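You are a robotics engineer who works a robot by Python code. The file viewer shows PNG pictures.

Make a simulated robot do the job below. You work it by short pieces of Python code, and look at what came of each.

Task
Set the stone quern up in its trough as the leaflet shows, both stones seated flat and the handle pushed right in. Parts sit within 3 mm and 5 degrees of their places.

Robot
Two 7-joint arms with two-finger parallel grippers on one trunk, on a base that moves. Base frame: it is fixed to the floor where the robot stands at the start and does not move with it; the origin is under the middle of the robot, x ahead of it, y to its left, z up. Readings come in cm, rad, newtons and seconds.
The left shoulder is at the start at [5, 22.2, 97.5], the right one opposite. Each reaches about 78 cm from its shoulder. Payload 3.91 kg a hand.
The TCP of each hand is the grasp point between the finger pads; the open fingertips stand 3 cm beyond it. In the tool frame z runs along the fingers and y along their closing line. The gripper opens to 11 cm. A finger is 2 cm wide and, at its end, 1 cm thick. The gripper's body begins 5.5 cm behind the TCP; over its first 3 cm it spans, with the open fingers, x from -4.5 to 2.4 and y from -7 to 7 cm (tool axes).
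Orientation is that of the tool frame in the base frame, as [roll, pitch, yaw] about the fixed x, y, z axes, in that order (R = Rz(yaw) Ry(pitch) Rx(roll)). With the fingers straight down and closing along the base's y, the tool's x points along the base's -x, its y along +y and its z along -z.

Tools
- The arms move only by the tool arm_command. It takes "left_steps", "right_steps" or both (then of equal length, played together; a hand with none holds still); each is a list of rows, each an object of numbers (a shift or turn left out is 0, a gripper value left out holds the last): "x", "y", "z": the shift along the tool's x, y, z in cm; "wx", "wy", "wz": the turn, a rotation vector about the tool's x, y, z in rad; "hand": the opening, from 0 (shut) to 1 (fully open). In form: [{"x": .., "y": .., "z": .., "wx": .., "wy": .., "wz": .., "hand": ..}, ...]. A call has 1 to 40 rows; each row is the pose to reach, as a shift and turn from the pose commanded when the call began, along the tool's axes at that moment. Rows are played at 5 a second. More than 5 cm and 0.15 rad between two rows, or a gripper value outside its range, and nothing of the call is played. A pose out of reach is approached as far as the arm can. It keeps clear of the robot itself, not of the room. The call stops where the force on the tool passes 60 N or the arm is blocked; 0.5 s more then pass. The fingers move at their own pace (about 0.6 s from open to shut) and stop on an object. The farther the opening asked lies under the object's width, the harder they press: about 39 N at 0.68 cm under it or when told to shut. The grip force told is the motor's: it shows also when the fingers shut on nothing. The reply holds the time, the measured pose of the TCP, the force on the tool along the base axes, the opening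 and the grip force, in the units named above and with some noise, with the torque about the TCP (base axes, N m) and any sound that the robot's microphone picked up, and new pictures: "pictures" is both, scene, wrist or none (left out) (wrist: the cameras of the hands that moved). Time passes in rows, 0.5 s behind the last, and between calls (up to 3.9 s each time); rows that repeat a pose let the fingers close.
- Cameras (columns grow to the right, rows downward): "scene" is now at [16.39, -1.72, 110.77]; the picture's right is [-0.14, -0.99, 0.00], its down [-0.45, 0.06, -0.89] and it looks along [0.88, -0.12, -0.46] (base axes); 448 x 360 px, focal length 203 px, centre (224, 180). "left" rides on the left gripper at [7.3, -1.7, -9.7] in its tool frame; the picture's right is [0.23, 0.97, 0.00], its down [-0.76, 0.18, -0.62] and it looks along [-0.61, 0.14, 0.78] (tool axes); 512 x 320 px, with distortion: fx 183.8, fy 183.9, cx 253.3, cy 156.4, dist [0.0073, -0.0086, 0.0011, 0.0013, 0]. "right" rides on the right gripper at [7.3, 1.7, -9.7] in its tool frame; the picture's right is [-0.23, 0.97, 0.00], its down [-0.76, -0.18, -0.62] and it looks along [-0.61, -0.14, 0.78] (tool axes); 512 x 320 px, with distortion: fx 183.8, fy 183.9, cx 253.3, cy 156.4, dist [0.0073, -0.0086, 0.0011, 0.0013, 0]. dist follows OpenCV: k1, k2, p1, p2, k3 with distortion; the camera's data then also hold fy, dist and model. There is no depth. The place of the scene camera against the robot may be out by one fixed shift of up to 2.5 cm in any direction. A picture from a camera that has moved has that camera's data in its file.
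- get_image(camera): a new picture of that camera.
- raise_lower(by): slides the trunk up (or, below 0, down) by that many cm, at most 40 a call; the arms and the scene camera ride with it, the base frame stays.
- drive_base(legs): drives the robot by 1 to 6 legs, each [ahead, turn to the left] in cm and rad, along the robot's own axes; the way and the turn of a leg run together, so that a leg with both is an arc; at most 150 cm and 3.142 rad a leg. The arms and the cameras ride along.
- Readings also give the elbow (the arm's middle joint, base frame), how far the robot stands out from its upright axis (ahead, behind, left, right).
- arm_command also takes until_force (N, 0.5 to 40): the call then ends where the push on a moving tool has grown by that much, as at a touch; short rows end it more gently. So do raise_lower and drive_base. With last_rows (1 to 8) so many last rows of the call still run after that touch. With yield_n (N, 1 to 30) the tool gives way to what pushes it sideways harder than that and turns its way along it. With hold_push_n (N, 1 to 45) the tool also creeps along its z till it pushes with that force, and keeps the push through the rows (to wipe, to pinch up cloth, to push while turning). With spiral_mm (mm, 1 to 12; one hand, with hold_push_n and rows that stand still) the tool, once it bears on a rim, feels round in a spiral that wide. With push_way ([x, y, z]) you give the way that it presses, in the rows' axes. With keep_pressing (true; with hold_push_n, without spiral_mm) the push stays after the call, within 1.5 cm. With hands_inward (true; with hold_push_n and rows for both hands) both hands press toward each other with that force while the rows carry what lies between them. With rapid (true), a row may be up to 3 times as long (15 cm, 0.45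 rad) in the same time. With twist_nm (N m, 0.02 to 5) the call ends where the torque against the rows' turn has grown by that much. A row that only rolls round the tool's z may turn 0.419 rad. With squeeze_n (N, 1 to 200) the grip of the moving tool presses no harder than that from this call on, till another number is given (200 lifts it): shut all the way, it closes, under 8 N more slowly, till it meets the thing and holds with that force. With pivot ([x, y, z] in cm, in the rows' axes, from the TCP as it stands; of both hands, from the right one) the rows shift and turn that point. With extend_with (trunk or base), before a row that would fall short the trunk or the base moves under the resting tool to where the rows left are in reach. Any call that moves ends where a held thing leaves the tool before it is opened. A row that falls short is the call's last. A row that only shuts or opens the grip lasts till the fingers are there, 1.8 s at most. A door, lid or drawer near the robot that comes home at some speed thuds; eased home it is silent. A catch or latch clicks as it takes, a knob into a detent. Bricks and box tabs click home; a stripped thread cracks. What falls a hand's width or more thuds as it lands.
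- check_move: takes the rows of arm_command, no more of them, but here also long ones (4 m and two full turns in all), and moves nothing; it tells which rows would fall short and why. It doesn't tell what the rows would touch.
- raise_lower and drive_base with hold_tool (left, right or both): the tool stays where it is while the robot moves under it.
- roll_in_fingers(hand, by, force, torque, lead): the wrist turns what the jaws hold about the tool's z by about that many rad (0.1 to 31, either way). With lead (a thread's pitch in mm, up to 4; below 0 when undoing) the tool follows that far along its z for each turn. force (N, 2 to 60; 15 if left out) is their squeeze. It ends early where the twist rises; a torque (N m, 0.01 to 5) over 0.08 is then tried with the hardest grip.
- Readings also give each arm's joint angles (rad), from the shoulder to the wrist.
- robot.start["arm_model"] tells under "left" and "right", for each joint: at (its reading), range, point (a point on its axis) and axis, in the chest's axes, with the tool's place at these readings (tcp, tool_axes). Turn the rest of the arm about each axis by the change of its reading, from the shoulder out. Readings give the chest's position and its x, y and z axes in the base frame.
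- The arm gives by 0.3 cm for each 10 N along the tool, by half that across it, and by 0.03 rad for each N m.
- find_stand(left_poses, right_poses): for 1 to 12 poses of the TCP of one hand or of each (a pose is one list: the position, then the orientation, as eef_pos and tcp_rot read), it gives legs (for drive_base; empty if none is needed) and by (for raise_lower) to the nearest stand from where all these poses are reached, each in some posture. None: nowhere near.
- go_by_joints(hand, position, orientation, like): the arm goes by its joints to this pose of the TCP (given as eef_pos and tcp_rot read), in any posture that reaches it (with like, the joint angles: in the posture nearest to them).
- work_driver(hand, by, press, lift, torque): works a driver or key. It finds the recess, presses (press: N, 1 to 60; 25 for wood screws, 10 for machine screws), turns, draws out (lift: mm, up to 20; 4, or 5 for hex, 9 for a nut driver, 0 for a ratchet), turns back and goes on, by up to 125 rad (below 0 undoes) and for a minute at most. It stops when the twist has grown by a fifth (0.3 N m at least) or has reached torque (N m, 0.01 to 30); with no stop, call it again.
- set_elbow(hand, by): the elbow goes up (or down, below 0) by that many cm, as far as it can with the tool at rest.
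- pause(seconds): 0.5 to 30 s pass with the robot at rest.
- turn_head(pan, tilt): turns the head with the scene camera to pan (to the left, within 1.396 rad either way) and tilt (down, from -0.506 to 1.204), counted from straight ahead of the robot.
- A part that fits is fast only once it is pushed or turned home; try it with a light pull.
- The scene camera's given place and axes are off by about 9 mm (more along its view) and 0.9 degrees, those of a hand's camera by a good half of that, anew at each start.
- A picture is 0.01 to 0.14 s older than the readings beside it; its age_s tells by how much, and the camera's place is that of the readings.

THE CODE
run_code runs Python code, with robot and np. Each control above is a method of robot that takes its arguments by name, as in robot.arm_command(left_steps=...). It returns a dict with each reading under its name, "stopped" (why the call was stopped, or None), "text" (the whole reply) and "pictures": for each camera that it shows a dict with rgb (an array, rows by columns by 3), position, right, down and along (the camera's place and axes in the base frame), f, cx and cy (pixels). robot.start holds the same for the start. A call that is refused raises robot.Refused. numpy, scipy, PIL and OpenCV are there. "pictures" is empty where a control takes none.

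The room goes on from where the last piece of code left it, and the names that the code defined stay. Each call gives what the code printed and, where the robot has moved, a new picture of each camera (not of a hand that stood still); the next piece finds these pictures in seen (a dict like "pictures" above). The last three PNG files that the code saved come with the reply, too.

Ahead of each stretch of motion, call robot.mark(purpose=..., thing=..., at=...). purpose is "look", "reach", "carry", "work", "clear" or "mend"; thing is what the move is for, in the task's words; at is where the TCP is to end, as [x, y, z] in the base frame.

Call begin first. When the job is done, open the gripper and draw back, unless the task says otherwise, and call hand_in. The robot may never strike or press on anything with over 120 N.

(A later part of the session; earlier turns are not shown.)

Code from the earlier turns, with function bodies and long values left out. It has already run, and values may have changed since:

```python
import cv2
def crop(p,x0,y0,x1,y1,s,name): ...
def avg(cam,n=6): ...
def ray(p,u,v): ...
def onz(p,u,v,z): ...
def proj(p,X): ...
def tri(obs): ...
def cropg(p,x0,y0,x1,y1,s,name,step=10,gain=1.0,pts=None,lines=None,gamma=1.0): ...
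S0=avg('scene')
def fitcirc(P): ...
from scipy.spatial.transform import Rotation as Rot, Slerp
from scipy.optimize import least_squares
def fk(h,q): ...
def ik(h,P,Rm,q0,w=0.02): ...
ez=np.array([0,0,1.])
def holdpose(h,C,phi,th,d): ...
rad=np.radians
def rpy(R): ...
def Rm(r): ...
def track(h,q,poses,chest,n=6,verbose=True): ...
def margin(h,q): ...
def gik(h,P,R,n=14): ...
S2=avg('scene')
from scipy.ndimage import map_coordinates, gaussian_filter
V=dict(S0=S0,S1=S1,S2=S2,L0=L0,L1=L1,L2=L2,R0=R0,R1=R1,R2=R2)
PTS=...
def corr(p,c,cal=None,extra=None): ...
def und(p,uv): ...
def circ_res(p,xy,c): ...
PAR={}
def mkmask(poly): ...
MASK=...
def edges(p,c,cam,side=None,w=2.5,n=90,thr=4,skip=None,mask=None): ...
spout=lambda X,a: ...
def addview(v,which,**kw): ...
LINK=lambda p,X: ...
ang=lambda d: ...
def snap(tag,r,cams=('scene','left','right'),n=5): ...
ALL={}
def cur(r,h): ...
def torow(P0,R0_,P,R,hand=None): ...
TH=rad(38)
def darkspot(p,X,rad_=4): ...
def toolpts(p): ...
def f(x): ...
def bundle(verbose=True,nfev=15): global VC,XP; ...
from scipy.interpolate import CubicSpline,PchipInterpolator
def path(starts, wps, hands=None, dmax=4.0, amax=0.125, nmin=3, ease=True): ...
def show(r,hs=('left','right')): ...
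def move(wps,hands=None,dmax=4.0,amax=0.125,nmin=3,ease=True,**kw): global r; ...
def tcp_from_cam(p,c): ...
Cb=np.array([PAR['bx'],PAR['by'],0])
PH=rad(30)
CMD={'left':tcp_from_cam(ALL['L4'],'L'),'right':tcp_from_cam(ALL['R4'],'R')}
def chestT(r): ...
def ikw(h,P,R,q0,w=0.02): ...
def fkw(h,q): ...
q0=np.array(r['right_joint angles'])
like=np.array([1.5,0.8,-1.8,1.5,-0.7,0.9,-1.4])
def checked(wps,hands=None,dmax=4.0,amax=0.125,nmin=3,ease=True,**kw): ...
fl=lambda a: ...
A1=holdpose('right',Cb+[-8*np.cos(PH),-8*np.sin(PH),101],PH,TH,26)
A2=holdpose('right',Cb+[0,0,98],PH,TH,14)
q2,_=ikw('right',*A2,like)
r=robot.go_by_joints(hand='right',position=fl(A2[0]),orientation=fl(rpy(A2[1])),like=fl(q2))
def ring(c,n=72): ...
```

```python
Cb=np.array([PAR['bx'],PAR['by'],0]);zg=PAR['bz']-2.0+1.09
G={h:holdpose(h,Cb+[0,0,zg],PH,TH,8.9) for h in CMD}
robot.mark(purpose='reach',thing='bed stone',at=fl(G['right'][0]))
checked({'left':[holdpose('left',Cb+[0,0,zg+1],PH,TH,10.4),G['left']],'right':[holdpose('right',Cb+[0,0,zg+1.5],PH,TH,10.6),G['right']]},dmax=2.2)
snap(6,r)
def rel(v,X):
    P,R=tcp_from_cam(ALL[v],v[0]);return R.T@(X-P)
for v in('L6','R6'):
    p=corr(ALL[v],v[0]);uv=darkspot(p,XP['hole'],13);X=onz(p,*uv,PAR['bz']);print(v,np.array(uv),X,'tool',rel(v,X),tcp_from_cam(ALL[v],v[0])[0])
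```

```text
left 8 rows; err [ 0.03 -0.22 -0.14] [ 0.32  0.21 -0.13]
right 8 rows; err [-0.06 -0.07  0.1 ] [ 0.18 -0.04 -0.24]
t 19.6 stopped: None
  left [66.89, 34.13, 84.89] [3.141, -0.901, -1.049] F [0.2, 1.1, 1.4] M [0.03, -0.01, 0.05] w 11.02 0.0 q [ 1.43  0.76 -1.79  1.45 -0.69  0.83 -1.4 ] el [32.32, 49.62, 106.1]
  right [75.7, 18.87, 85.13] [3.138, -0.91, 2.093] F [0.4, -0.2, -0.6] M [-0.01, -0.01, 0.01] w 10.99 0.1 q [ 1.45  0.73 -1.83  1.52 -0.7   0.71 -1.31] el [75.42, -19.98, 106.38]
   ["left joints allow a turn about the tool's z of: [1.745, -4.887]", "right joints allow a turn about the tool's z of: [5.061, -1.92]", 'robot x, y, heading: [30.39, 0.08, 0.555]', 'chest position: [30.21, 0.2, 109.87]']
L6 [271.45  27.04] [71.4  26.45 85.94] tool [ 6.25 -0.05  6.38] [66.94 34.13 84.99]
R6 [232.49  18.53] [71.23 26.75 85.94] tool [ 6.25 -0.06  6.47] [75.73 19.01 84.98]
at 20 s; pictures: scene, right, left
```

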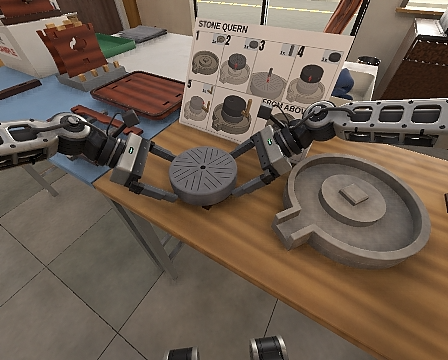

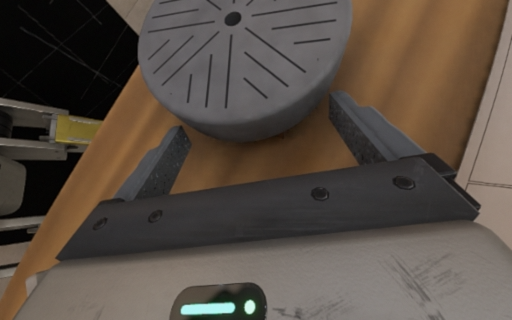

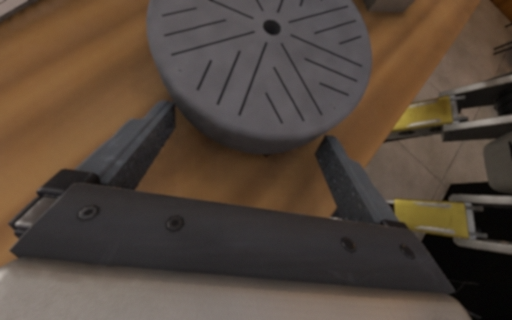

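```python
robot.mark(purpose='carry',thing='bed stone',at=fl(G['right'][0]+[0,0,7]))
zero=dict(x=0.,y=0.,z=0.)
def pivot_now():
    Pl,_=cur(r,'left');Pr,_=cur(r,'right');mid=(Pl+Pr)/2-[0,0,1.1]
    return fl(CMD['right'][1].T@(mid-Pr))
r=robot.arm_command(left_steps=[zero]*8,right_steps=[zero]*8,hold_push_n=32,hands_inward=True,pivot=pivot_now())
show(r);snap(7,r,n=3)
for v in('L7','R7'):
    p=corr(ALL[v],v[0]);uv=darkspot(p,XP['hole'],13);X=onz(p,*uv,PAR['bz']);print(v,np.array(uv),X,'tool',rel(v,X),tcp_from_cam(ALL[v],v[0])[0])
```

```text
t 21.4 stopped: None
  left [66.97, 33.98, 84.93] [3.138, -0.888, -1.043] F [-21.8, 27.9, 3.7] M [0.19, 0.15, -0.26] w 11.03 0.8 q [ 1.43  0.75 -1.79  1.45 -0.7   0.83 -1.38] el [32.48, 49.54, 106.25]
  right [75.47, 19.3, 85.08] [3.139, -0.893, 2.093] F [10.5, -27.5, 4.1] M [-0.23, -0.05, 0.25] w 11.0 0.3 q [ 1.46  0.72 -1.83  1.52 -0.72  0.7  -1.28] el [75.6, -19.5, 106.45]
   ["left joints allow a turn about the tool's z of: [1.745, -5.061]", "right joints allow a turn about the tool's z of: [5.061, -1.92]", 'robot x, y, heading: [30.39, 0.07, 0.555]', 'chest position: [30.2, -0.05, 109.87]']
L7 [272.75  28.33] [71.32 26.67 85.94] tool [6.22 0.02 6.03] [67.05 34.13 84.89]
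R7 [233.06  22.16] [71.28 26.76 85.94] tool [ 6.06 -0.03  6.  ] [75.52 19.42 84.98]
at 21 s; pictures: scene, right
```

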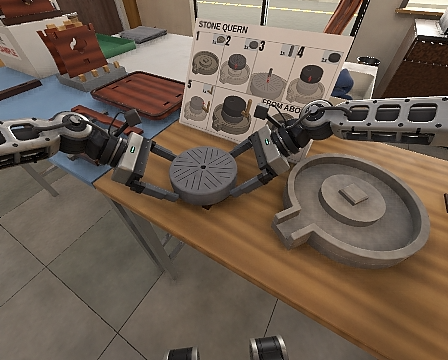

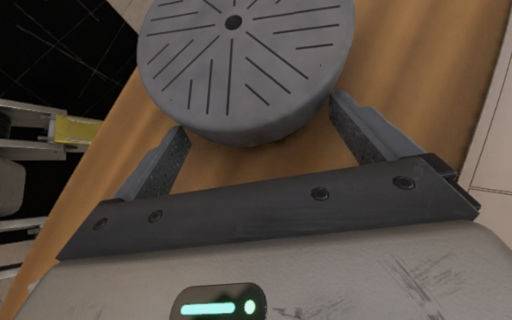

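```python
def carry(pts,F,n=None,dmax=2.0,amax=0.07,still=0,check=True,piv=None,**kw):
    # pts: list of (shift xyz, rotation vector) in base axes, of the stone's middle
    global r
    pts=np.array([np.r_[0,0,0,0,0,0.]]+[np.r_[a,(0,0,b) if np.isscalar(b) else b] for a,b in pts])
    d=np.diff(pts,axis=0);seg=np.maximum(np.linalg.norm(d[:,:3],axis=1)/dmax,np.linalg.norm(d[:,3:],axis=1)/amax)+1e-3
    T=np.r_[0,np.cumsum(seg)];n=n or max(2,int(np.ceil(T[-1]))+1);w=np.ones(n)
    if n>=4: w[0]=w[-1]=.5
    Q=PchipInterpolator(T,pts)(np.minimum(np.cumsum(w)/w.sum()*T[-1],T[-1]));Q=np.r_[Q,np.repeat(Q[-1:],still,0)]
    rows={}
    for h in('left','right'):
        R=CMD[h][1];rows[h+'_steps']=[dict(zip(('x','y','z','wx','wy','wz'),fl(np.r_[R.T@q[:3],R.T@q[3:]]))) for q in Q]
    piv=pivot_now() if piv is None else piv
    M=cur(r,'right')[0]+CMD['right'][1]@np.array(piv)
    if check:
        cr={}
        for h in('left','right'):
            P=cur(r,h)[0];R=CMD[h][1]
            cr[h+'_steps']=[torow(P,R,M+q[:3]+Rot.from_rotvec(q[3:]).apply(P-M),Rot.from_rotvec(q[3:]).as_matrix()@R) for q in Q]
        t=robot.check_move(**cr)['text']
        if 'every row is in reach' not in t: raise RuntimeError(t)
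    r=robot.arm_command(**rows,hold_push_n=F,hands_inward=True,pivot=piv,**kw)
    for h in('left','right'):
        CMD[h]=(cur(r,h)[0],Rot.from_rotvec(Q[-1,3:]).as_matrix()@CMD[h][1])
    show(r);wrench();return r
def wrench():
    Pl,Rl=cur(r,'left');Pr,Rr=cur(r,'right');M=(Pl+Pr)/2;Fl,Fr=np.array(r['left_contact_force']),np.array(r['right_contact_force'])
    T=np.array(r['left_ft_torque'])+r['right_ft_torque']+np.cross(Pl-M,Fl)/100+np.cross(Pr-M,Fr)/100
    print('mid',M,'gap %.2f'%np.linalg.norm(Pl-Pr),'phi %.1f'%(ang(Pl-Pr)-90),'sumF',Fl+Fr,'T',T)
def holes(tag,z):
    out=[]
    for v,uv0 in(('L%s'%tag,(272.7,28.3)),('R%s'%tag,(233,22))):
        p=corr(ALL[v],v[0]);uv=darkspot(p,onz(p,*uv0,z),14);out.append((p,*uv));print(v,np.array(uv),onz(p,*uv,z))
    X,e=tri(out);print('hole',X,e);return X
carry([((0,0,5.8),0)],32,dmax=1.3,still=2)
snap(8,r,n=3);holes(8,91.5)
```

```text
t 23.2 stopped: None
  left [67.42, 33.95, 90.01] [3.13, -0.873, -1.037] F [-15.7, 28.3, -8.8] M [0.54, 0.29, -0.29] w 11.03 0.3 q [ 1.55  0.78 -1.78  1.52 -0.73  0.88 -1.25] el [32.07, 49.82, 108.8]
  right [75.81, 19.33, 90.16] [-3.136, -0.874, 2.088] F [16.8, -27.3, -9.4] M [-0.54, -0.33, 0.29] w 11.0 0.3 q [ 1.59  0.74 -1.84  1.58 -0.75  0.76 -1.16] el [75.65, -20.06, 109.68]
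   ["left joints allow a turn about the tool's z of: [1.92, -4.887]", "right joints allow a turn about the tool's z of: [4.887, -2.094]", 'robot x, y, heading: [30.4, 0.07, 0.555]', 'chest position: [30.4, 0.15, 109.83]']
mid [71.62 26.64 90.09] gap 16.86 phi 29.9 sumF [  1.1   1.  -18.2] T [0.09 0.01 0.04]
L8 [272.75  28.25] [71.52 27.   91.5 ]
R8 [232.63  21.05] [71.89 26.   91.5 ]
hole [71.65 26.46 91.03] [0.09, 0.09]
at 23 s; pictures: scene, right, left
```

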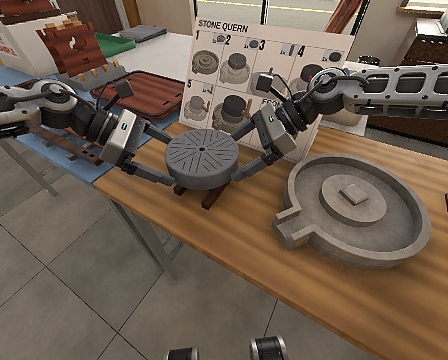

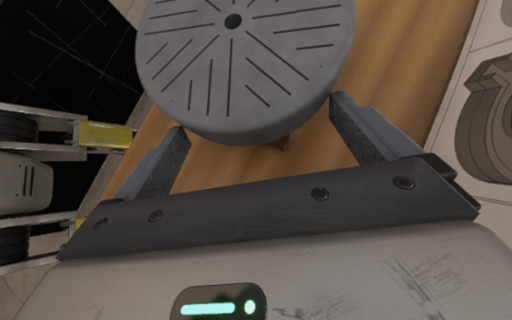

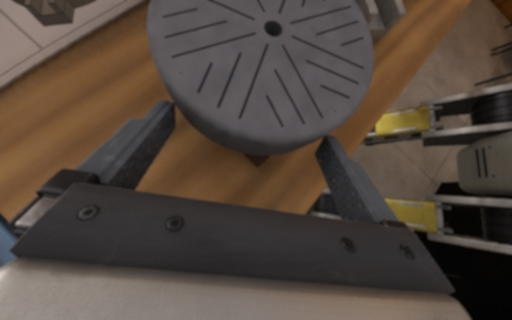

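```python
Ct=np.array([PAR['tx'],PAR['ty'],0])
robot.mark(purpose='carry',thing='bed stone',at=fl(holdpose('right',Ct+[0,0,87.6],rad(-30),TH,8.4)[0]))
h0=ang(r['chest axes'][0])
r=robot.drive_base(legs=[[0,-0.679]]);show(r);wrench()
dh=rad(ang(r['chest axes'][0])-h0);print(np.degrees(dh))
for h in CMD: CMD[h]=(cur(r,h)[0],Rot.from_euler('z',dh).as_matrix()@CMD[h][1])
snap(9,r,n=4);X=holes(9,91.0)
print([rpy(CMD[h][1])*57.296 for h in CMD])
```

```text
t 31.9 stopped: None
  left [80.37, 3.33, 89.98] [3.129, -0.873, -1.713] F [5.4, 32.2, -8.4] M [0.61, -0.09, -0.25] w 11.03 0.6 q [ 1.55  0.78 -1.78  1.52 -0.73  0.88 -1.25] el [62.99, 37.77, 109.08]
  right [77.82, -13.4, 90.04] [-3.136, -0.874, 1.41] F [-5.4, -32.1, -7.5] M [-0.61, 0.11, 0.32] w 11.0 0.7 q [ 1.59  0.74 -1.84  1.58 -0.75  0.76 -1.16] el [53.13, -44.51, 109.78]
   ['robot x, y, heading: [29.85, -0.04, -0.128]', 'chest position: [30.27, -0.0, 109.77]']
mid [79.09 -5.04 90.01] gap 16.92 phi -8.7 sumF [  0.    0.1 -15.9] T [-0.06  0.03 -0.01]
-38.731388089249094
L9 [272.69  28.18] [79.12 -5.27 91.  ]
R9 [232.83  21.15] [79.03 -5.18 91.  ]
hole [79.08 -5.24 91.03] [0.05, 0.05]
[array([-180.  ,  -52.  ,  -98.73]), array([180.  , -52.  ,  81.27])]
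at 32 s; pictures: scene, right, left
```

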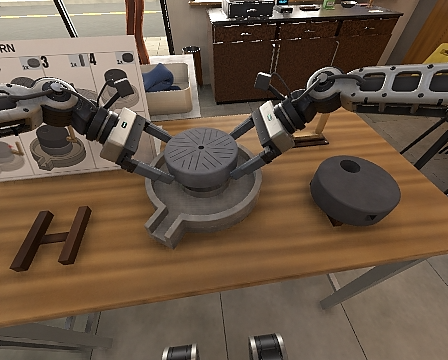

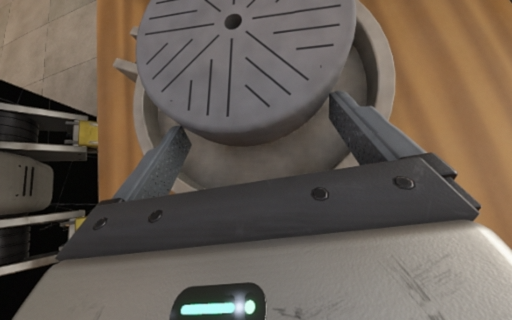

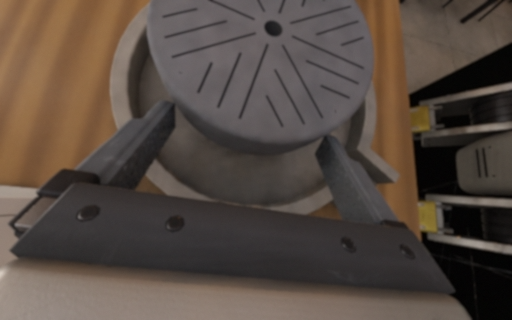

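```python
def hullmask(p,cs,base=None,grow=9):
    H,W=p['rgb'].shape[:2];m=np.zeros((H,W),np.uint8)
    P=np.concatenate([ring(c) for c in cs]);d=P-p['position'];P=P[(d@p['along'])/np.linalg.norm(d,axis=1)>0.42]
    cv2.fillConvexPoly(m,cv2.convexHull(proj(p,P).astype(np.int32)),1);m=cv2.dilate(m,np.ones((grow,grow),np.uint8))>0
    return m|base if base is not None else m
def fitxy(p,cam,specs,mask,c0,ws=(4,2.5,2)):
    c=np.array(c0[:2],float)
    for w in ws:
        E=[(z,rr,edges(p,(c[0],c[1],z,rr),cam,side,w=w,n=180,skip=sk,mask=mask,thr=5)) for z,rr,side,sk in specs]
        E=[e for e in E if len(e[2])]
        s=least_squares(lambda c:np.concatenate([circ_res(p,und(p,e),(c[0],c[1],z,rr)) for z,rr,e in E]),c,loss='cauchy',f_scale=.5);c=s.x
    return c,np.median(abs(s.fun)),np.concatenate([e[2] for e in E])
def trough_in(v,X,thick=4.4):
    p=corr(ALL[v],v[0]);m=hullmask(p,[(X[0],X[1],X[2],7.9),(X[0],X[1],X[2]-thick,7.9)],MASK.get(v[0]))
    return fitxy(p,v[0],[(PAR['tz'],PAR['tro'],None,spout),(PAR['tz'],PAR['tri'],None,spout)],m,Ct)
def groove(v,X):
    p=corr(ALL[v],v[0]);X=onz(p,*darkspot(p,X,14 if v[0]!='S' else 4),X[2]);g=p['rgb'].mean(2);best=[]
    A=np.arange(0,45,.1)
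    for a in A:
        aa=rad(a+45*np.arange(8))[:,None];rr=np.linspace(1.6,6.6,25)[None]
        uv=proj(p,np.c_[(X[0]+rr*np.cos(aa)).ravel(),(X[1]+rr*np.sin(aa)).ravel(),np.full(200,X[2])]);ok=uv[:,1]>1
        best.append(map_coordinates(g,uv[ok].T[::-1],order=1).mean())
    return A[np.argmin(best)],X
def bedcheck(tag,z,pics=True):
    X=holes(tag,z);D=[]
    for c,nm in zip('LRS',('a.png','b.png','c.png')):
        v=c+str(tag);ct,e,E=trough_in(v,X);a,Xv=groove(v,X);D.append(Xv[:2]-ct)
        print(v,'trough',ct,'res %.2f'%e,len(E),'stone',Xv,'off',Xv[:2]-ct,'groove %.1f'%a)
        if pics and c!='S': cropg(ALL[v],90,0,420,230,4,nm,step=0,pts=E,gamma=.75)
    return X,np.array(D)
X,D=bedcheck(9,91.0)
```

```text
L9 [272.69  28.18] [79.12 -5.27 91.  ]
R9 [232.83  21.15] [79.03 -5.18 91.  ]
hole [79.08 -5.24 91.03] [0.05, 0.05]
L9 trough [78.75 -5.18] res 0.28 68 stone [79.13 -5.24 91.03] off [ 0.38 -0.06] groove 26.8
R9 trough [78.52 -5.04] res 0.19 71 stone [79.03 -5.22 91.03] off [ 0.52 -0.19] groove 26.4
S9 trough [78.92 -5.11] res 0.15 182 stone [79.36 -5.12 91.03] off [ 0.44 -0.01] groove 26.4
at 32 s; pictures: a.png, b.png
```

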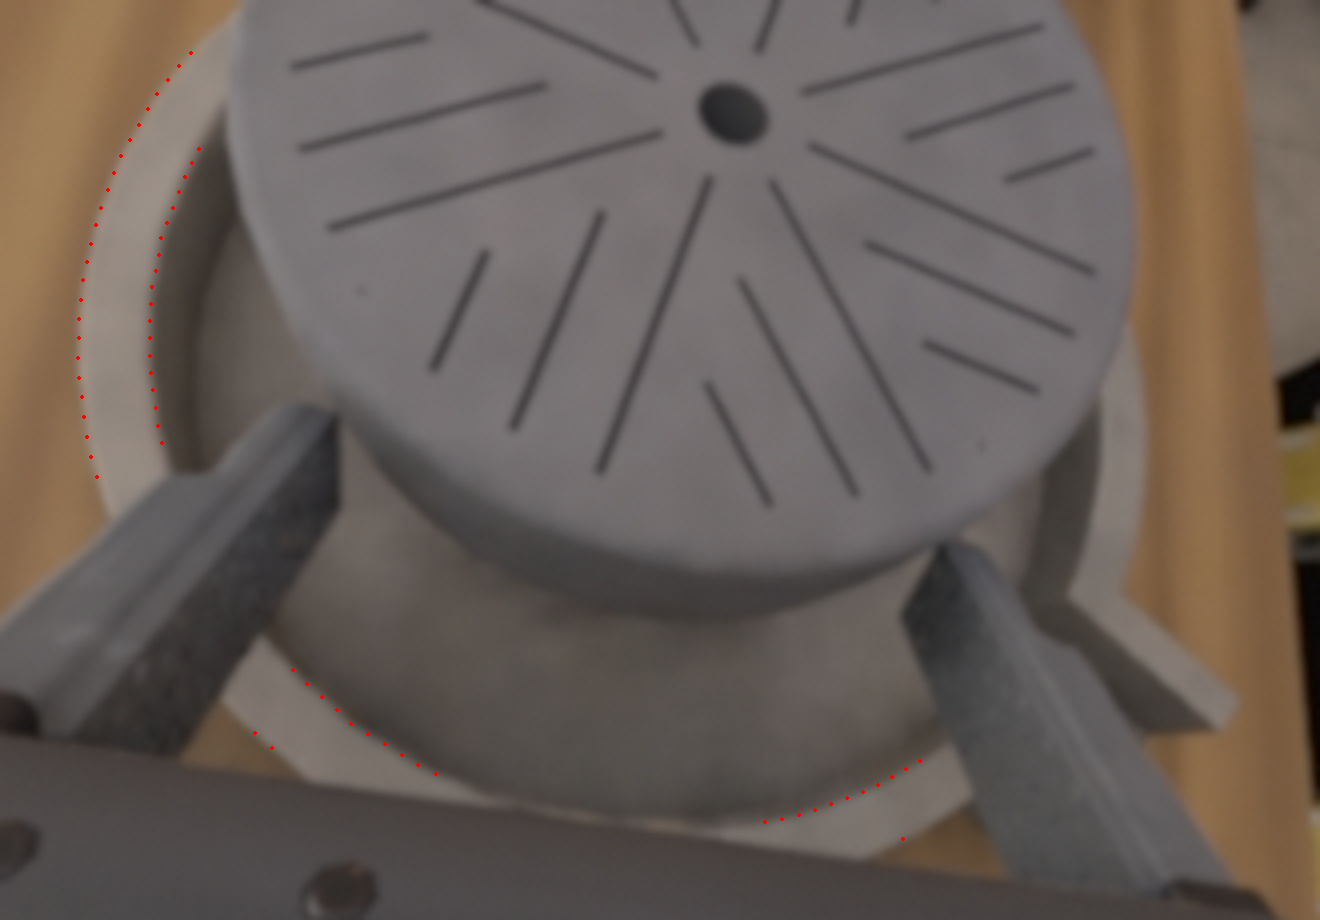

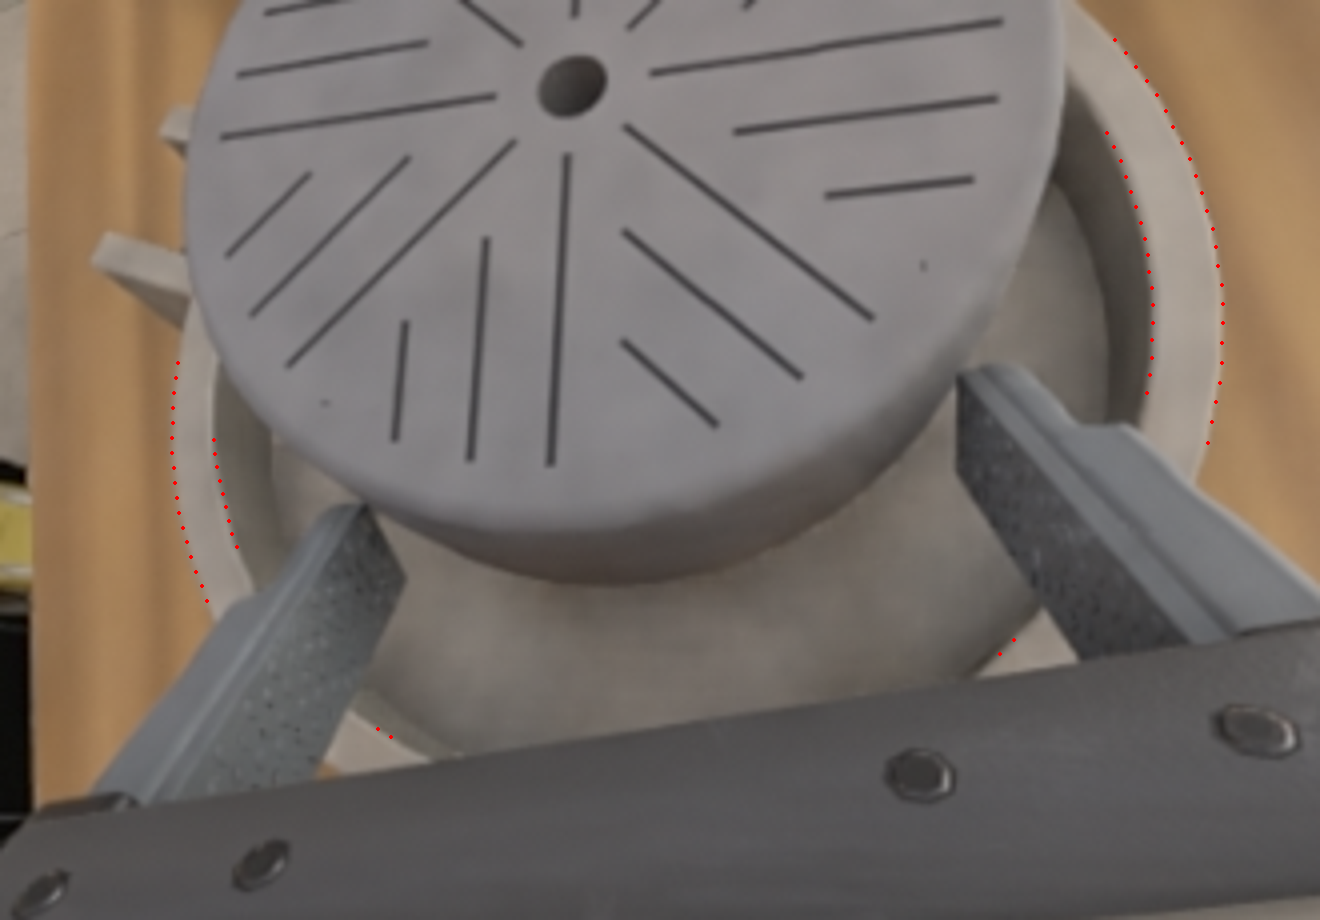

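```python
carry([((-0.45,0.09,-1.0),rad(-21.4))],32,still=1)
snap(10,r,n=4);X,D=bedcheck(10,90.0,False)
```

```text
t 33.8 stopped: None
  left [82.18, 2.86, 89.22] [3.134, -0.865, -2.076] F [15.5, 28.7, -7.1] M [0.61, -0.19, -0.06] w 11.03 0.1 q [ 1.48  0.54 -1.7   1.09 -0.67  1.32 -1.61] el [65.9, 31.52, 107.14]
  right [73.9, -11.7, 88.93] [-3.124, -0.866, 1.036] F [-14.5, -28.7, -9.7] M [-0.66, 0.21, 0.04] w 11.0 0.6 q [ 1.98  0.69 -2.39  1.98 -1.03  0.09 -0.46] el [52.42, -43.6, 117.89]
   ["left joints allow a turn about the tool's z of: [1.571, -5.061]", "right joints allow a turn about the tool's z of: [6.283, -4.363]", 'robot x, y, heading: [29.85, -0.04, -0.127]', 'chest position: [30.27, -0.0, 109.76]']
mid [78.04 -4.42 89.08] gap 16.75 phi -29.6 sumF [  1.    0.  -16.8] T [ 0.06 -0.04  0.17]
L10 [271.58  30.18] [78.15 -4.41 90.  ]
R10 [232.28  19.96] [78.11 -4.79 90.  ]
hole [78.12 -4.57 89.84] [0.07, 0.07]
L10 trough [78.6  -4.94] res 0.17 81 stone [78.05 -4.54 89.84] off [-0.56  0.4 ] groove 5.7
R10 trough [78.69 -5.05] res 0.25 70 stone [78.18 -4.61 89.84] off [-0.51  0.43] groove 5.0
S10 trough [78.91 -5.08] res 0.20 170 stone [78.44 -4.68 89.84] off [-0.47  0.4 ] groove 4.5
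at 34 s; pictures: scene, right, left
```

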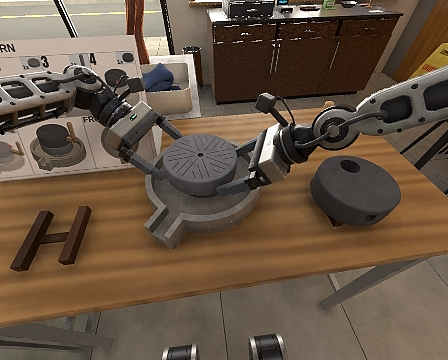

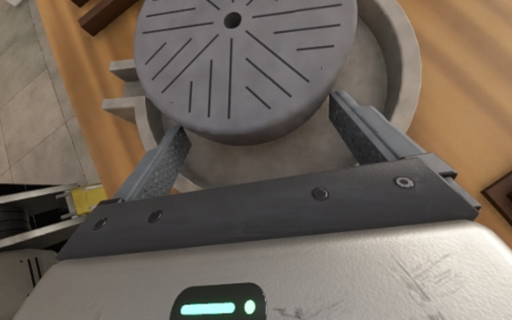

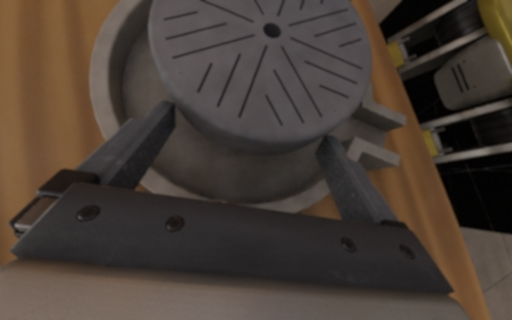

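```python
def bedpose(tag,ref=7):
    obs=[]
    for c in 'LR':
        p0=corr(ALL[c+str(ref)],c);p1=corr(ALL[c+str(tag)],c)
        c0=onz(p0,*darkspot(p0,XP['hole'],14),PAR['bz'])
        g0,g1=[np.clip(q['rgb'].mean(2)*1.5,0,255).astype(np.uint8) for q in(p0,p1)]
        m=hullmask(p0,[(c0[0],c0[1],c0[2],7.1)],grow=1).astype(np.uint8);m[:6]=0
        g1=np.clip(g1*(g0[m>0].mean()/g1[m>0].mean()),0,255).astype(np.uint8)
        hp=lambda g:np.clip(128+2*(g-gaussian_filter(g.astype(float),4)),0,255).astype(np.uint8)
        a=cv2.goodFeaturesToTrack(g0,40,.08,6,mask=m);b,st,_=cv2.calcOpticalFlowPyrLK(hp(g0),hp(g1),a,None,winSize=(11,11),maxLevel=2)
        a=a[st[:,0]>0,0];b=b[st[:,0]>0,0]
        obs.append((p1,np.array([onz(p0,*uv,PAR['bz'])-c0 for uv in a]),b))
    ph=rad(ang(cur(ALL['L'+str(tag)]['r'],'left')[0]-cur(ALL['L'+str(tag)]['r'],'right')[0])-120)
    res=[]
    for sel in([0],[1],[0,1]):
        def f(x):
            R=Rot.from_rotvec([x[3],x[4],0])*Rot.from_euler('z',x[5])
            return np.concatenate([(proj(obs[i][0],R.apply(obs[i][1])+x[:3])-obs[i][2]).ravel() for i in sel])
        s=least_squares(f,np.r_[X,0,0,ph],loss='cauchy',f_scale=.5);print(sel,s.x[:3],'tilt/yaw',np.degrees(s.x[3:]),np.median(abs(s.fun)));res.append(s.x)
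    return res
_=bedpose(9);bp=bedpose(10)
for v in('L9','R9','L10','R10'): P,R=tcp_from_cam(ALL[v],v[0]);print(v,P,np.degrees(rpy(R)))
```

```text
[0] [79.14 -5.17 91.1 ] tilt/yaw [  0.54   0.23 -38.61] 0.04587760080691794
[1] [79.02 -5.11 90.94] tilt/yaw [  0.49   0.14 -38.53] 0.04450696851464642
[0, 1] [79.08 -5.24 91.03] tilt/yaw [ -0.02   0.28 -38.73] 0.24283865512354197
[0] [78.04 -4.55 89.84] tilt/yaw [  2.66  -0.54 -59.34] 0.05579583819846334
[1] [78.14 -4.67 89.89] tilt/yaw [  2.58  -0.43 -59.42] 0.0841228179135669
[0, 1] [78.07 -4.54 89.85] tilt/yaw [  2.98  -0.74 -59.21] 0.23014778439547
L9 [80.45  3.33 90.17] [179.41 -50.04 -98.2 ]
R9 [ 77.75 -13.44  90.  ] [-179.76  -50.17   81.03]
L10 [82.28  3.02 89.22] [ 179.48  -49.57 -118.9 ]
R10 [ 74.   -11.9   88.85] [-179.    -49.65   59.41]
at 34 s; pictures: none, as the robot has not moved
```

```python
carry([((0.51,-0.41,-0.25),rad([-2.3,0.55,-0.4]))],32,n=3,still=1)
snap(11,r,n=4);X,D=bedcheck(11,89.6,False);bp=bedpose(11)
```

```text
t 34.9 stopped: None
  left [82.71, 2.47, 88.58] [-3.127, -0.906, -2.105] F [16.1, 28.1, -9.0] M [0.55, -0.25, -0.22] w 11.03 0.2 q [ 1.45  0.51 -1.68  1.02 -0.65  1.35 -1.67] el [65.92, 30.6, 106.22]
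  right [74.26, -12.09, 88.93] [3.138, -0.824, 1.039] F [-16.0, -28.6, -8.7] M [-0.61, 0.29, 0.11] w 11.0 0.5 q [ 2.04  0.63 -2.45  1.98 -1.02  0.08 -0.42] el [52.64, -41.98, 119.53]
   ["left joints allow a turn about the tool's z of: [1.396, -5.061]", "right joints allow a turn about the tool's z of: [5.76, -2.967]", 'robot x, y, heading: [29.85, -0.04, -0.127]', 'chest position: [30.27, -0.0, 109.76]']
mid [78.48 -4.81 88.75] gap 16.84 phi -30.1 sumF [  0.1  -0.5 -17.7] T [ 0.02 -0.   -0.05]
L11 [271.49  30.34] [78.31 -4.88 89.6 ]
R11 [232.44  20.4 ] [78.44 -5.   89.6 ]
hole [78.38 -4.93 89.58] [0.09, 0.09]
L11 trough [78.54 -5.07] res 0.29 71 stone [78.3  -4.9  89.58] off [-0.24  0.17] groove 5.3
R11 trough [78.61 -4.96] res 0.54 70 stone [78.45 -4.99 89.58] off [-0.16 -0.03] groove 4.9
S11 trough [78.91 -5.07] res 0.20 179 stone [78.81 -4.92 89.58] off [-0.1   0.15] groove 5.2
[0] [78.34 -4.85 89.65] tilt/yaw [ -0.08   0.16 -60.  ] 0.06974634358906684
[1] [78.49 -4.88 89.47] tilt/yaw [ -0.27   0.26 -60.1 ] 0.08734699956213632
[0, 1] [78.33 -4.87 89.62] tilt/yaw [ -0.22   0.27 -59.97] 0.26837291569420785
at 35 s; pictures: scene, left
```

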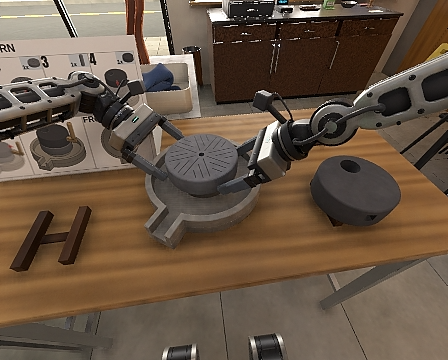

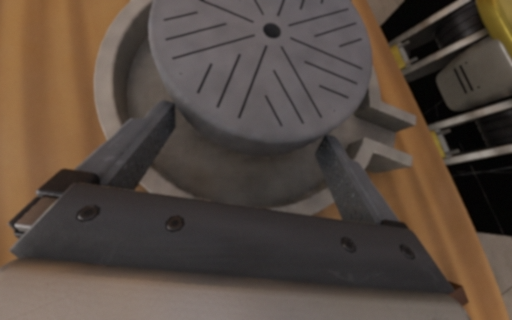

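```python
carry([((0.17,-0.1,-0.2),0),((0.17,-0.1,-1.1),0)],32,n=5,still=2)
snap(12,r,n=4);X,D=bedcheck(12,88.8,False);bp=bedpose(12)
```

```text
t 36.5 stopped: None
  left [82.81, 2.43, 87.55] [-3.127, -0.906, -2.105] F [15.9, 27.6, -10.1] M [0.58, -0.27, -0.24] w 11.03 0.4 q [ 1.43  0.5  -1.68  0.99 -0.65  1.35 -1.69] el [66.22, 30.43, 105.6]
  right [74.48, -12.09, 87.92] [3.14, -0.824, 1.039] F [-15.2, -28.1, -8.4] M [-0.57, 0.26, 0.13] w 11.0 0.6 q [ 2.    0.63 -2.45  1.96 -1.03  0.07 -0.43] el [53.06, -41.85, 118.7]
   ["left joints allow a turn about the tool's z of: [1.396, -5.061]", "right joints allow a turn about the tool's z of: [5.76, -4.363]", 'robot x, y, heading: [29.85, -0.03, -0.127]', 'chest position: [30.27, 0.01, 109.76]']
mid [78.65 -4.83 87.73] gap 16.74 phi -29.8 sumF [  0.7  -0.5 -18.5] T [-0.01  0.   -0.05]
L12 [271.3   30.52] [78.65 -4.96 88.8 ]
R12 [232.37  20.18] [78.51 -5.06 88.8 ]
hole [78.57 -5.01 88.73] [0.03, 0.03]
L12 trough [78.67 -5.27] res 0.20 59 stone [78.6  -5.02 88.73] off [-0.08  0.24] groove 5.5
R12 trough [78.53 -5.06] res 0.52 67 stone [78.54 -4.99 88.73] off [0.01 0.07] groove 4.8
S12 trough [78.92 -5.05] res 0.21 182 stone [78.72 -5.03 88.73] off [-0.2   0.03] groove 5.0
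[0] [78.57 -5.06 88.7 ] tilt/yaw [  0.13   0.14 -59.96] 0.06385137275842112
[1] [78.55 -4.95 88.69] tilt/yaw [  0.15   0.2  -60.11] 0.07769631193447424
[0, 1] [78.56 -5.02 88.73] tilt/yaw [ -0.04   0.32 -60.2 ] 0.22165755390682307
at 37 s; pictures: scene, right, left
```

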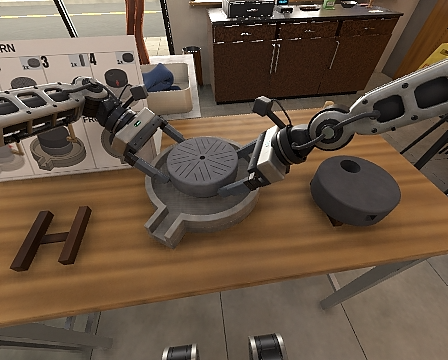

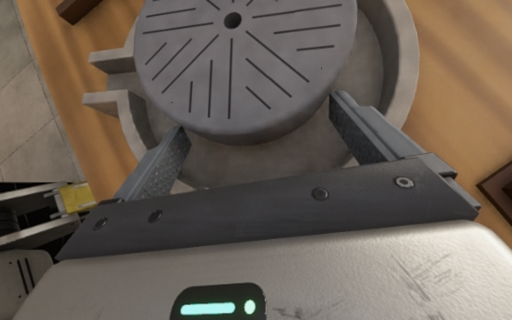

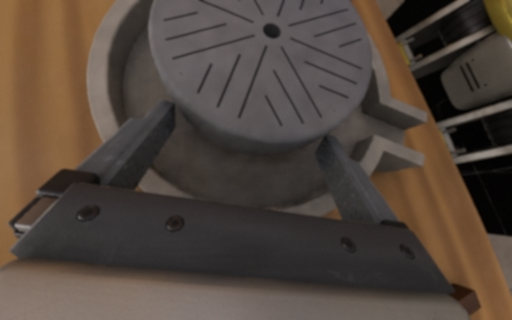

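```python
carry([((0.05,-0.06,-0.95),0)],32,n=4,still=2)
snap(13,r,n=4);X,D=bedcheck(13,88.5,False);bp=bedpose(13)
s2=VC['S2'];cropg(S2,212,152,250,184,28,'a.png',step=5,lines=[proj(s2,[[PAR['tx']+q*np.cos(rad(5+90*k)),PAR['ty']+q*np.sin(rad(5+90*k)),PAR['pz']+dz] for k in range(5)]) for q,dz in[(2.83,0),(2.55,.8)]])
cropg(ALL['S13'],150,120,260,220,10,'b.png',gamma=.7)
s0=VC['S0'];cropg(S0,195,155,228,178,34,'c.png',step=5,lines=[proj(s0,[[PAR['tx']+q*np.cos(rad(5+90*k)),PAR['ty']+q*np.sin(rad(5+90*k)),PAR['pz']+dz] for k in range(5)]) for q,dz in[(2.83,0),(2.55,.8)]])
```

```text
t 38.0 stopped: None
  left [82.94, 2.32, 87.43] [-3.122, -0.926, -2.108] F [11.8, 28.0, 4.8] M [0.27, 0.12, -0.23] w 11.03 0.0 q [ 1.41  0.49 -1.67  0.96 -0.64  1.36 -1.71] el [66.17, 30.21, 105.1]
  right [74.31, -12.21, 87.65] [3.135, -0.847, 1.045] F [-15.5, -27.9, 5.2] M [-0.11, 0.25, 0.11] w 11.0 0.2 q [ 1.97  0.66 -2.42  1.96 -1.04  0.07 -0.46] el [52.94, -42.7, 117.77]
   ["left joints allow a turn about the tool's z of: [1.396, -5.061]", "right joints allow a turn about the tool's z of: [6.283, -4.363]", 'robot x, y, heading: [29.84, -0.03, -0.127]', 'chest position: [30.17, -0.0, 109.74]']
mid [78.62 -4.95 87.54] gap 16.90 phi -30.7 sumF [-3.7  0.1 10. ] T [0.19 0.36 0.31]
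L13 [270.94  31.21] [78.56 -5.14 88.5 ]
R13 [232.86  21.25] [78.58 -5.12 88.5 ]
hole [78.57 -5.13 88.51] [0.01, 0.01]
L13 trough [78.6  -5.35] res 0.24 58 stone [78.56 -5.13 88.51] off [-0.03  0.23] groove 5.4
R13 trough [78.7  -4.86] res 0.36 71 stone [78.58 -5.13 88.51] off [-0.12 -0.28] groove 4.9
S13 trough [78.92 -5.02] res 0.23 183 stone [78.83 -5.02 88.51] off [-0.09  0.01] groove 5.2
[0] [78.54 -5.14 88.5 ] tilt/yaw [ -0.27   0.07 -59.93] 0.07904798609398256
[1] [78.63 -4.97 88.35] tilt/yaw [  0.02   0.04 -60.13] 0.06933609871831692
[0, 1] [78.56 -5.12 88.52] tilt/yaw [ -0.14   0.13 -60.  ] 0.18822929071363603
at 38 s; pictures: scene, a.png, b.png, c.png
```

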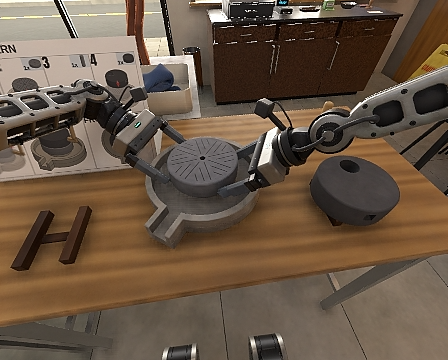

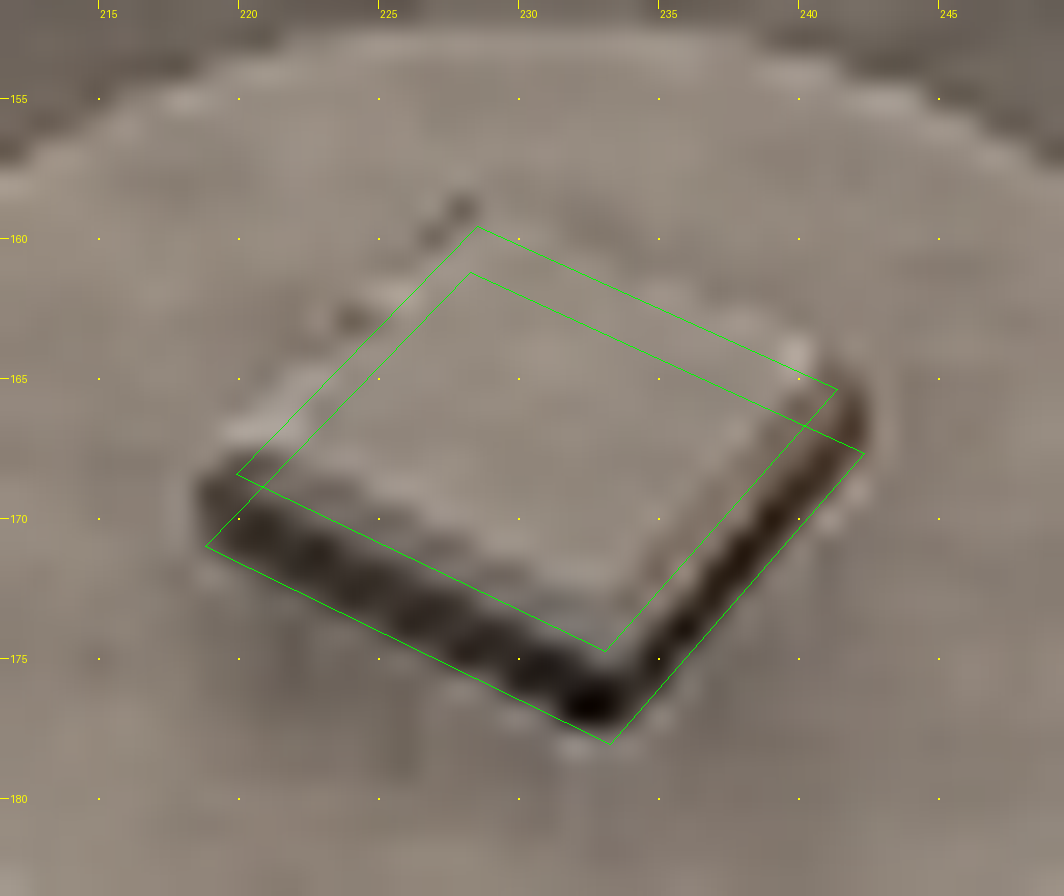

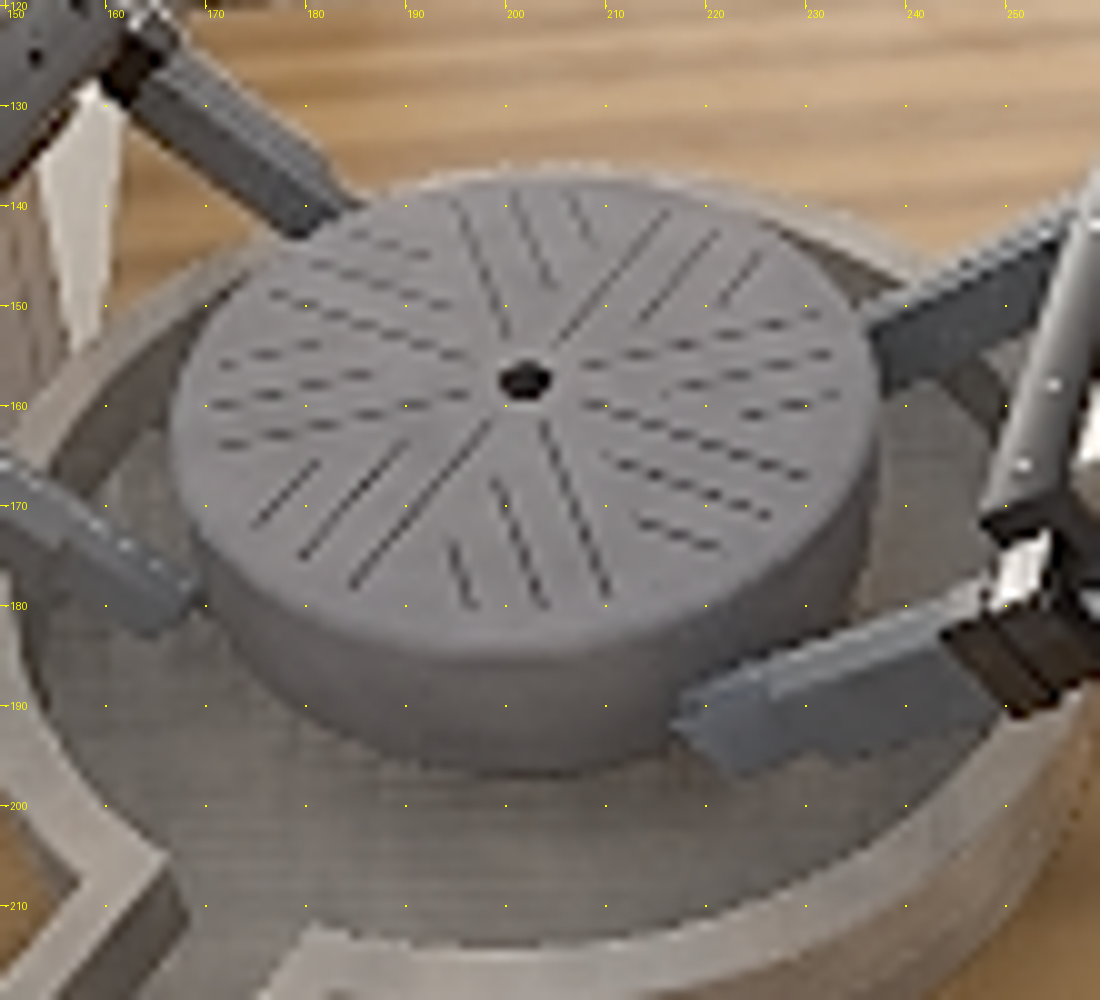

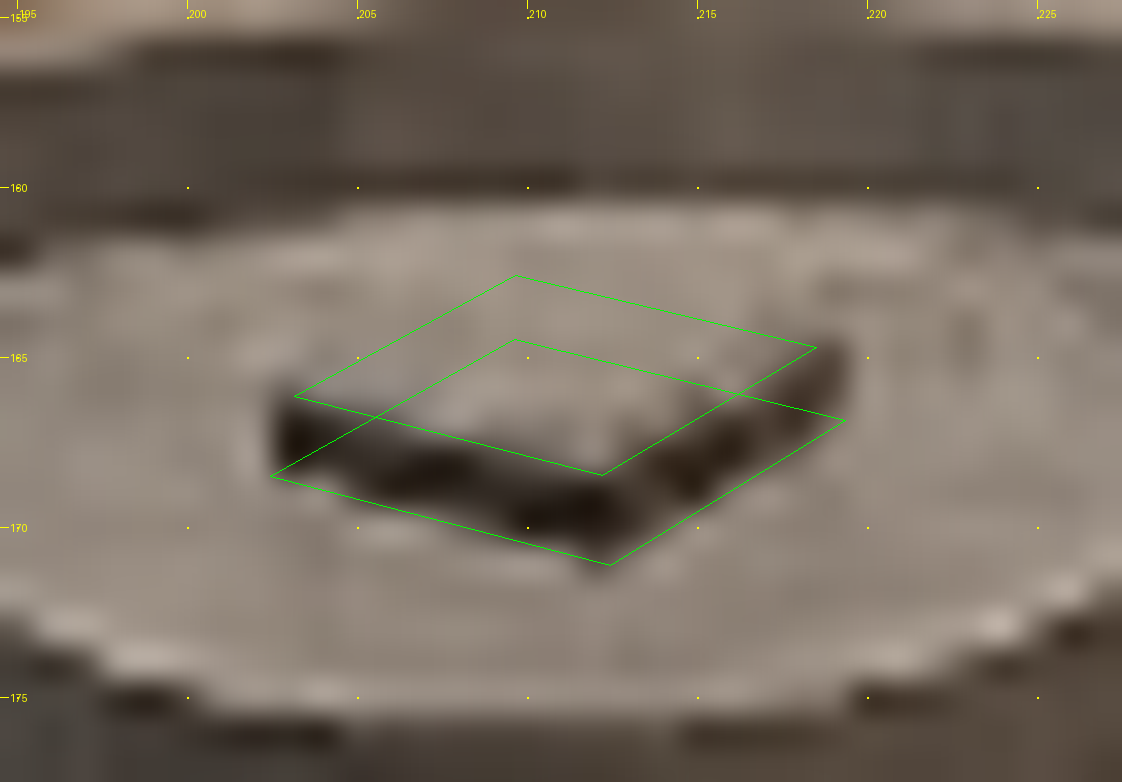

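```python
BZ=88.5;Cs=np.array([78.6,-5.1,0])
for h in CMD: CMD[h]=(cur(r,h)[0],CMD[h][1])
def outw(h,d,dz,ph=rad(-30)):
    l=np.array([-np.sin(ph),np.cos(ph),0])*(1 if h=='left' else -1);return CMD[h][0]+d*l+[0,0,dz],CMD[h][1]
def toolR(head,th):
    f=np.array([np.cos(head),np.sin(head),0]);z=f*np.cos(th)-ez*np.sin(th);x=f*np.sin(th)+ez*np.cos(th);return np.c_[x,np.cross(z,x),z]
wl=holdpose('left',Cs+[0,0,98],rad(-14),TH,13.5)
wr=(np.array([74.5,-18.5,96]),toolR(rad(42),rad(46)))
robot.mark(purpose='clear',thing='bed stone',at=fl(wr[0]))
checked({'left':[outw('left',1.8,.3),outw('left',3.8,1.5),wl],'right':[outw('right',1.8,.3),outw('right',3.8,1.5),wr]},dmax=2.2)
snap(14,r,n=4)
for h in CMD: CMD[h]=tcp_from_cam(ALL[h[0].upper()+'14'],h[0].upper())
X=np.r_[Cs[:2],BZ]
for v in('L14','R14','S14'):
    p=corr(ALL[v],v[0]);uv=darkspot(p,X,8 if v[0]!='S' else 4);print(v,onz(p,*uv,BZ),trough_in(v,X)[:2])
```

```text
left 8 rows; err [-0.98 -1.51 -0.33] [ 0.31 -0.32 -0.15]
right 8 rows; err [0.72 0.97 0.21] [-0.09  0.38 -0.05]
t 39.9 stopped: None
  left [80.89, 6.49, 97.67] [-3.135, -0.901, -1.823] F [-0.4, -0.2, 0.1] M [0.01, -0.04, 0.02] w 11.02 0.0 q [ 1.62  0.83 -1.66  1.45 -0.68  1.15 -1.28] el [62.19, 39.12, 110.67]
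  right [75.22, -17.53, 96.21] [-3.137, -0.762, 0.729] F [-0.2, 0.4, -0.1] M [0.01, -0.02, 0.02] w 10.99 0.0 q [ 2.28  0.78 -2.44  2.07 -1.54  0.33  0.36] el [47.42, -44.72, 123.18]
   ["left joints allow a turn about the tool's z of: [1.92, -4.712]", "right joints allow a turn about the tool's z of: [2.618, -3.316]", 'robot x, y, heading: [29.84, -0.04, -0.127]', 'chest position: [30.27, -0.01, 109.73]']
L14 [78.52 -4.98 88.5 ] (array([78.55, -4.99]), np.float64(0.3797960206868399))
R14 [78.67 -5.02 88.5 ] (array([78.68, -4.91]), np.float64(0.11112022646711578))
S14 [78.84 -5.06 88.5 ] (array([78.94, -5.08]), np.float64(0.15394191283019054))
at 40 s; pictures: scene, right, left
```

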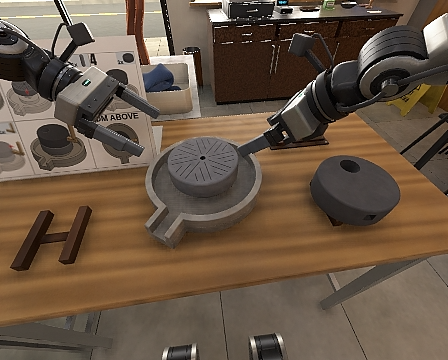

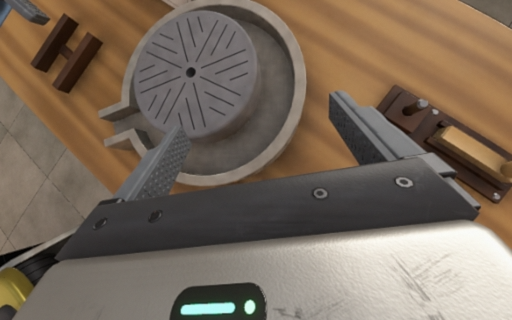

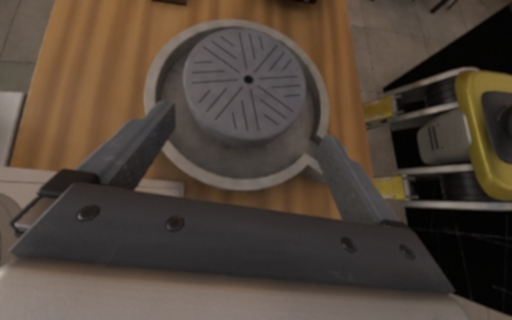

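```python
pin=XP['pintop'].copy();HP=rad(8);TP=rad(58);Rp=toolR(HP,TP);fp=np.array([np.cos(HP),np.sin(HP),0])
Pg=pin-0.85*fp+[0,0,-1.4+3.05]
robot.mark(purpose='reach',thing='pin',at=fl(Pg))
checked({'right':[(Pg+[-2.5,.5,7],toolR(rad(14),rad(56))),(Pg+[0,0,3.2],Rp)]},hands={'right':lambda s:1-0.66*min(1,1.3*s)},dmax=3.5)
snap(15,r,n=5)
cropg(ALL['R15'],150,40,470,220,4,'a.png',gamma=.7,pts=proj(corr(ALL['R15'],'R'),pin))
cropg(ALL['R14'],365,70,512,215,8,'b.png',gamma=.7,pts=proj(corr(ALL['R14'],'R'),pin))
cropg(ALL['R15'],215,90,305,170,12,'c.png',gamma=.7,step=5)
```

```text
right 7 rows; err [-0.12  0.06  0.18] [ 0.24 -0.11  0.1 ]
t 41.9 stopped: None
  right [88.72, -29.06, 89.26] [-3.137, -0.561, 0.139] F [-0.3, 0.6, 0.3] M [-0.02, 0.01, 0.0] w 3.81 0.1 q [ 1.84  0.64 -2.17  1.41 -1.57  0.69  0.56] el [54.25, -42.29, 115.08]
   ["right joints allow a turn about the tool's z of: [2.443, -3.491]", 'robot x, y, heading: [29.84, -0.03, -0.127]', 'chest position: [30.19, 0.05, 109.66]']
at 42 s; pictures: scene, right, a.png, b.png, c.png
```

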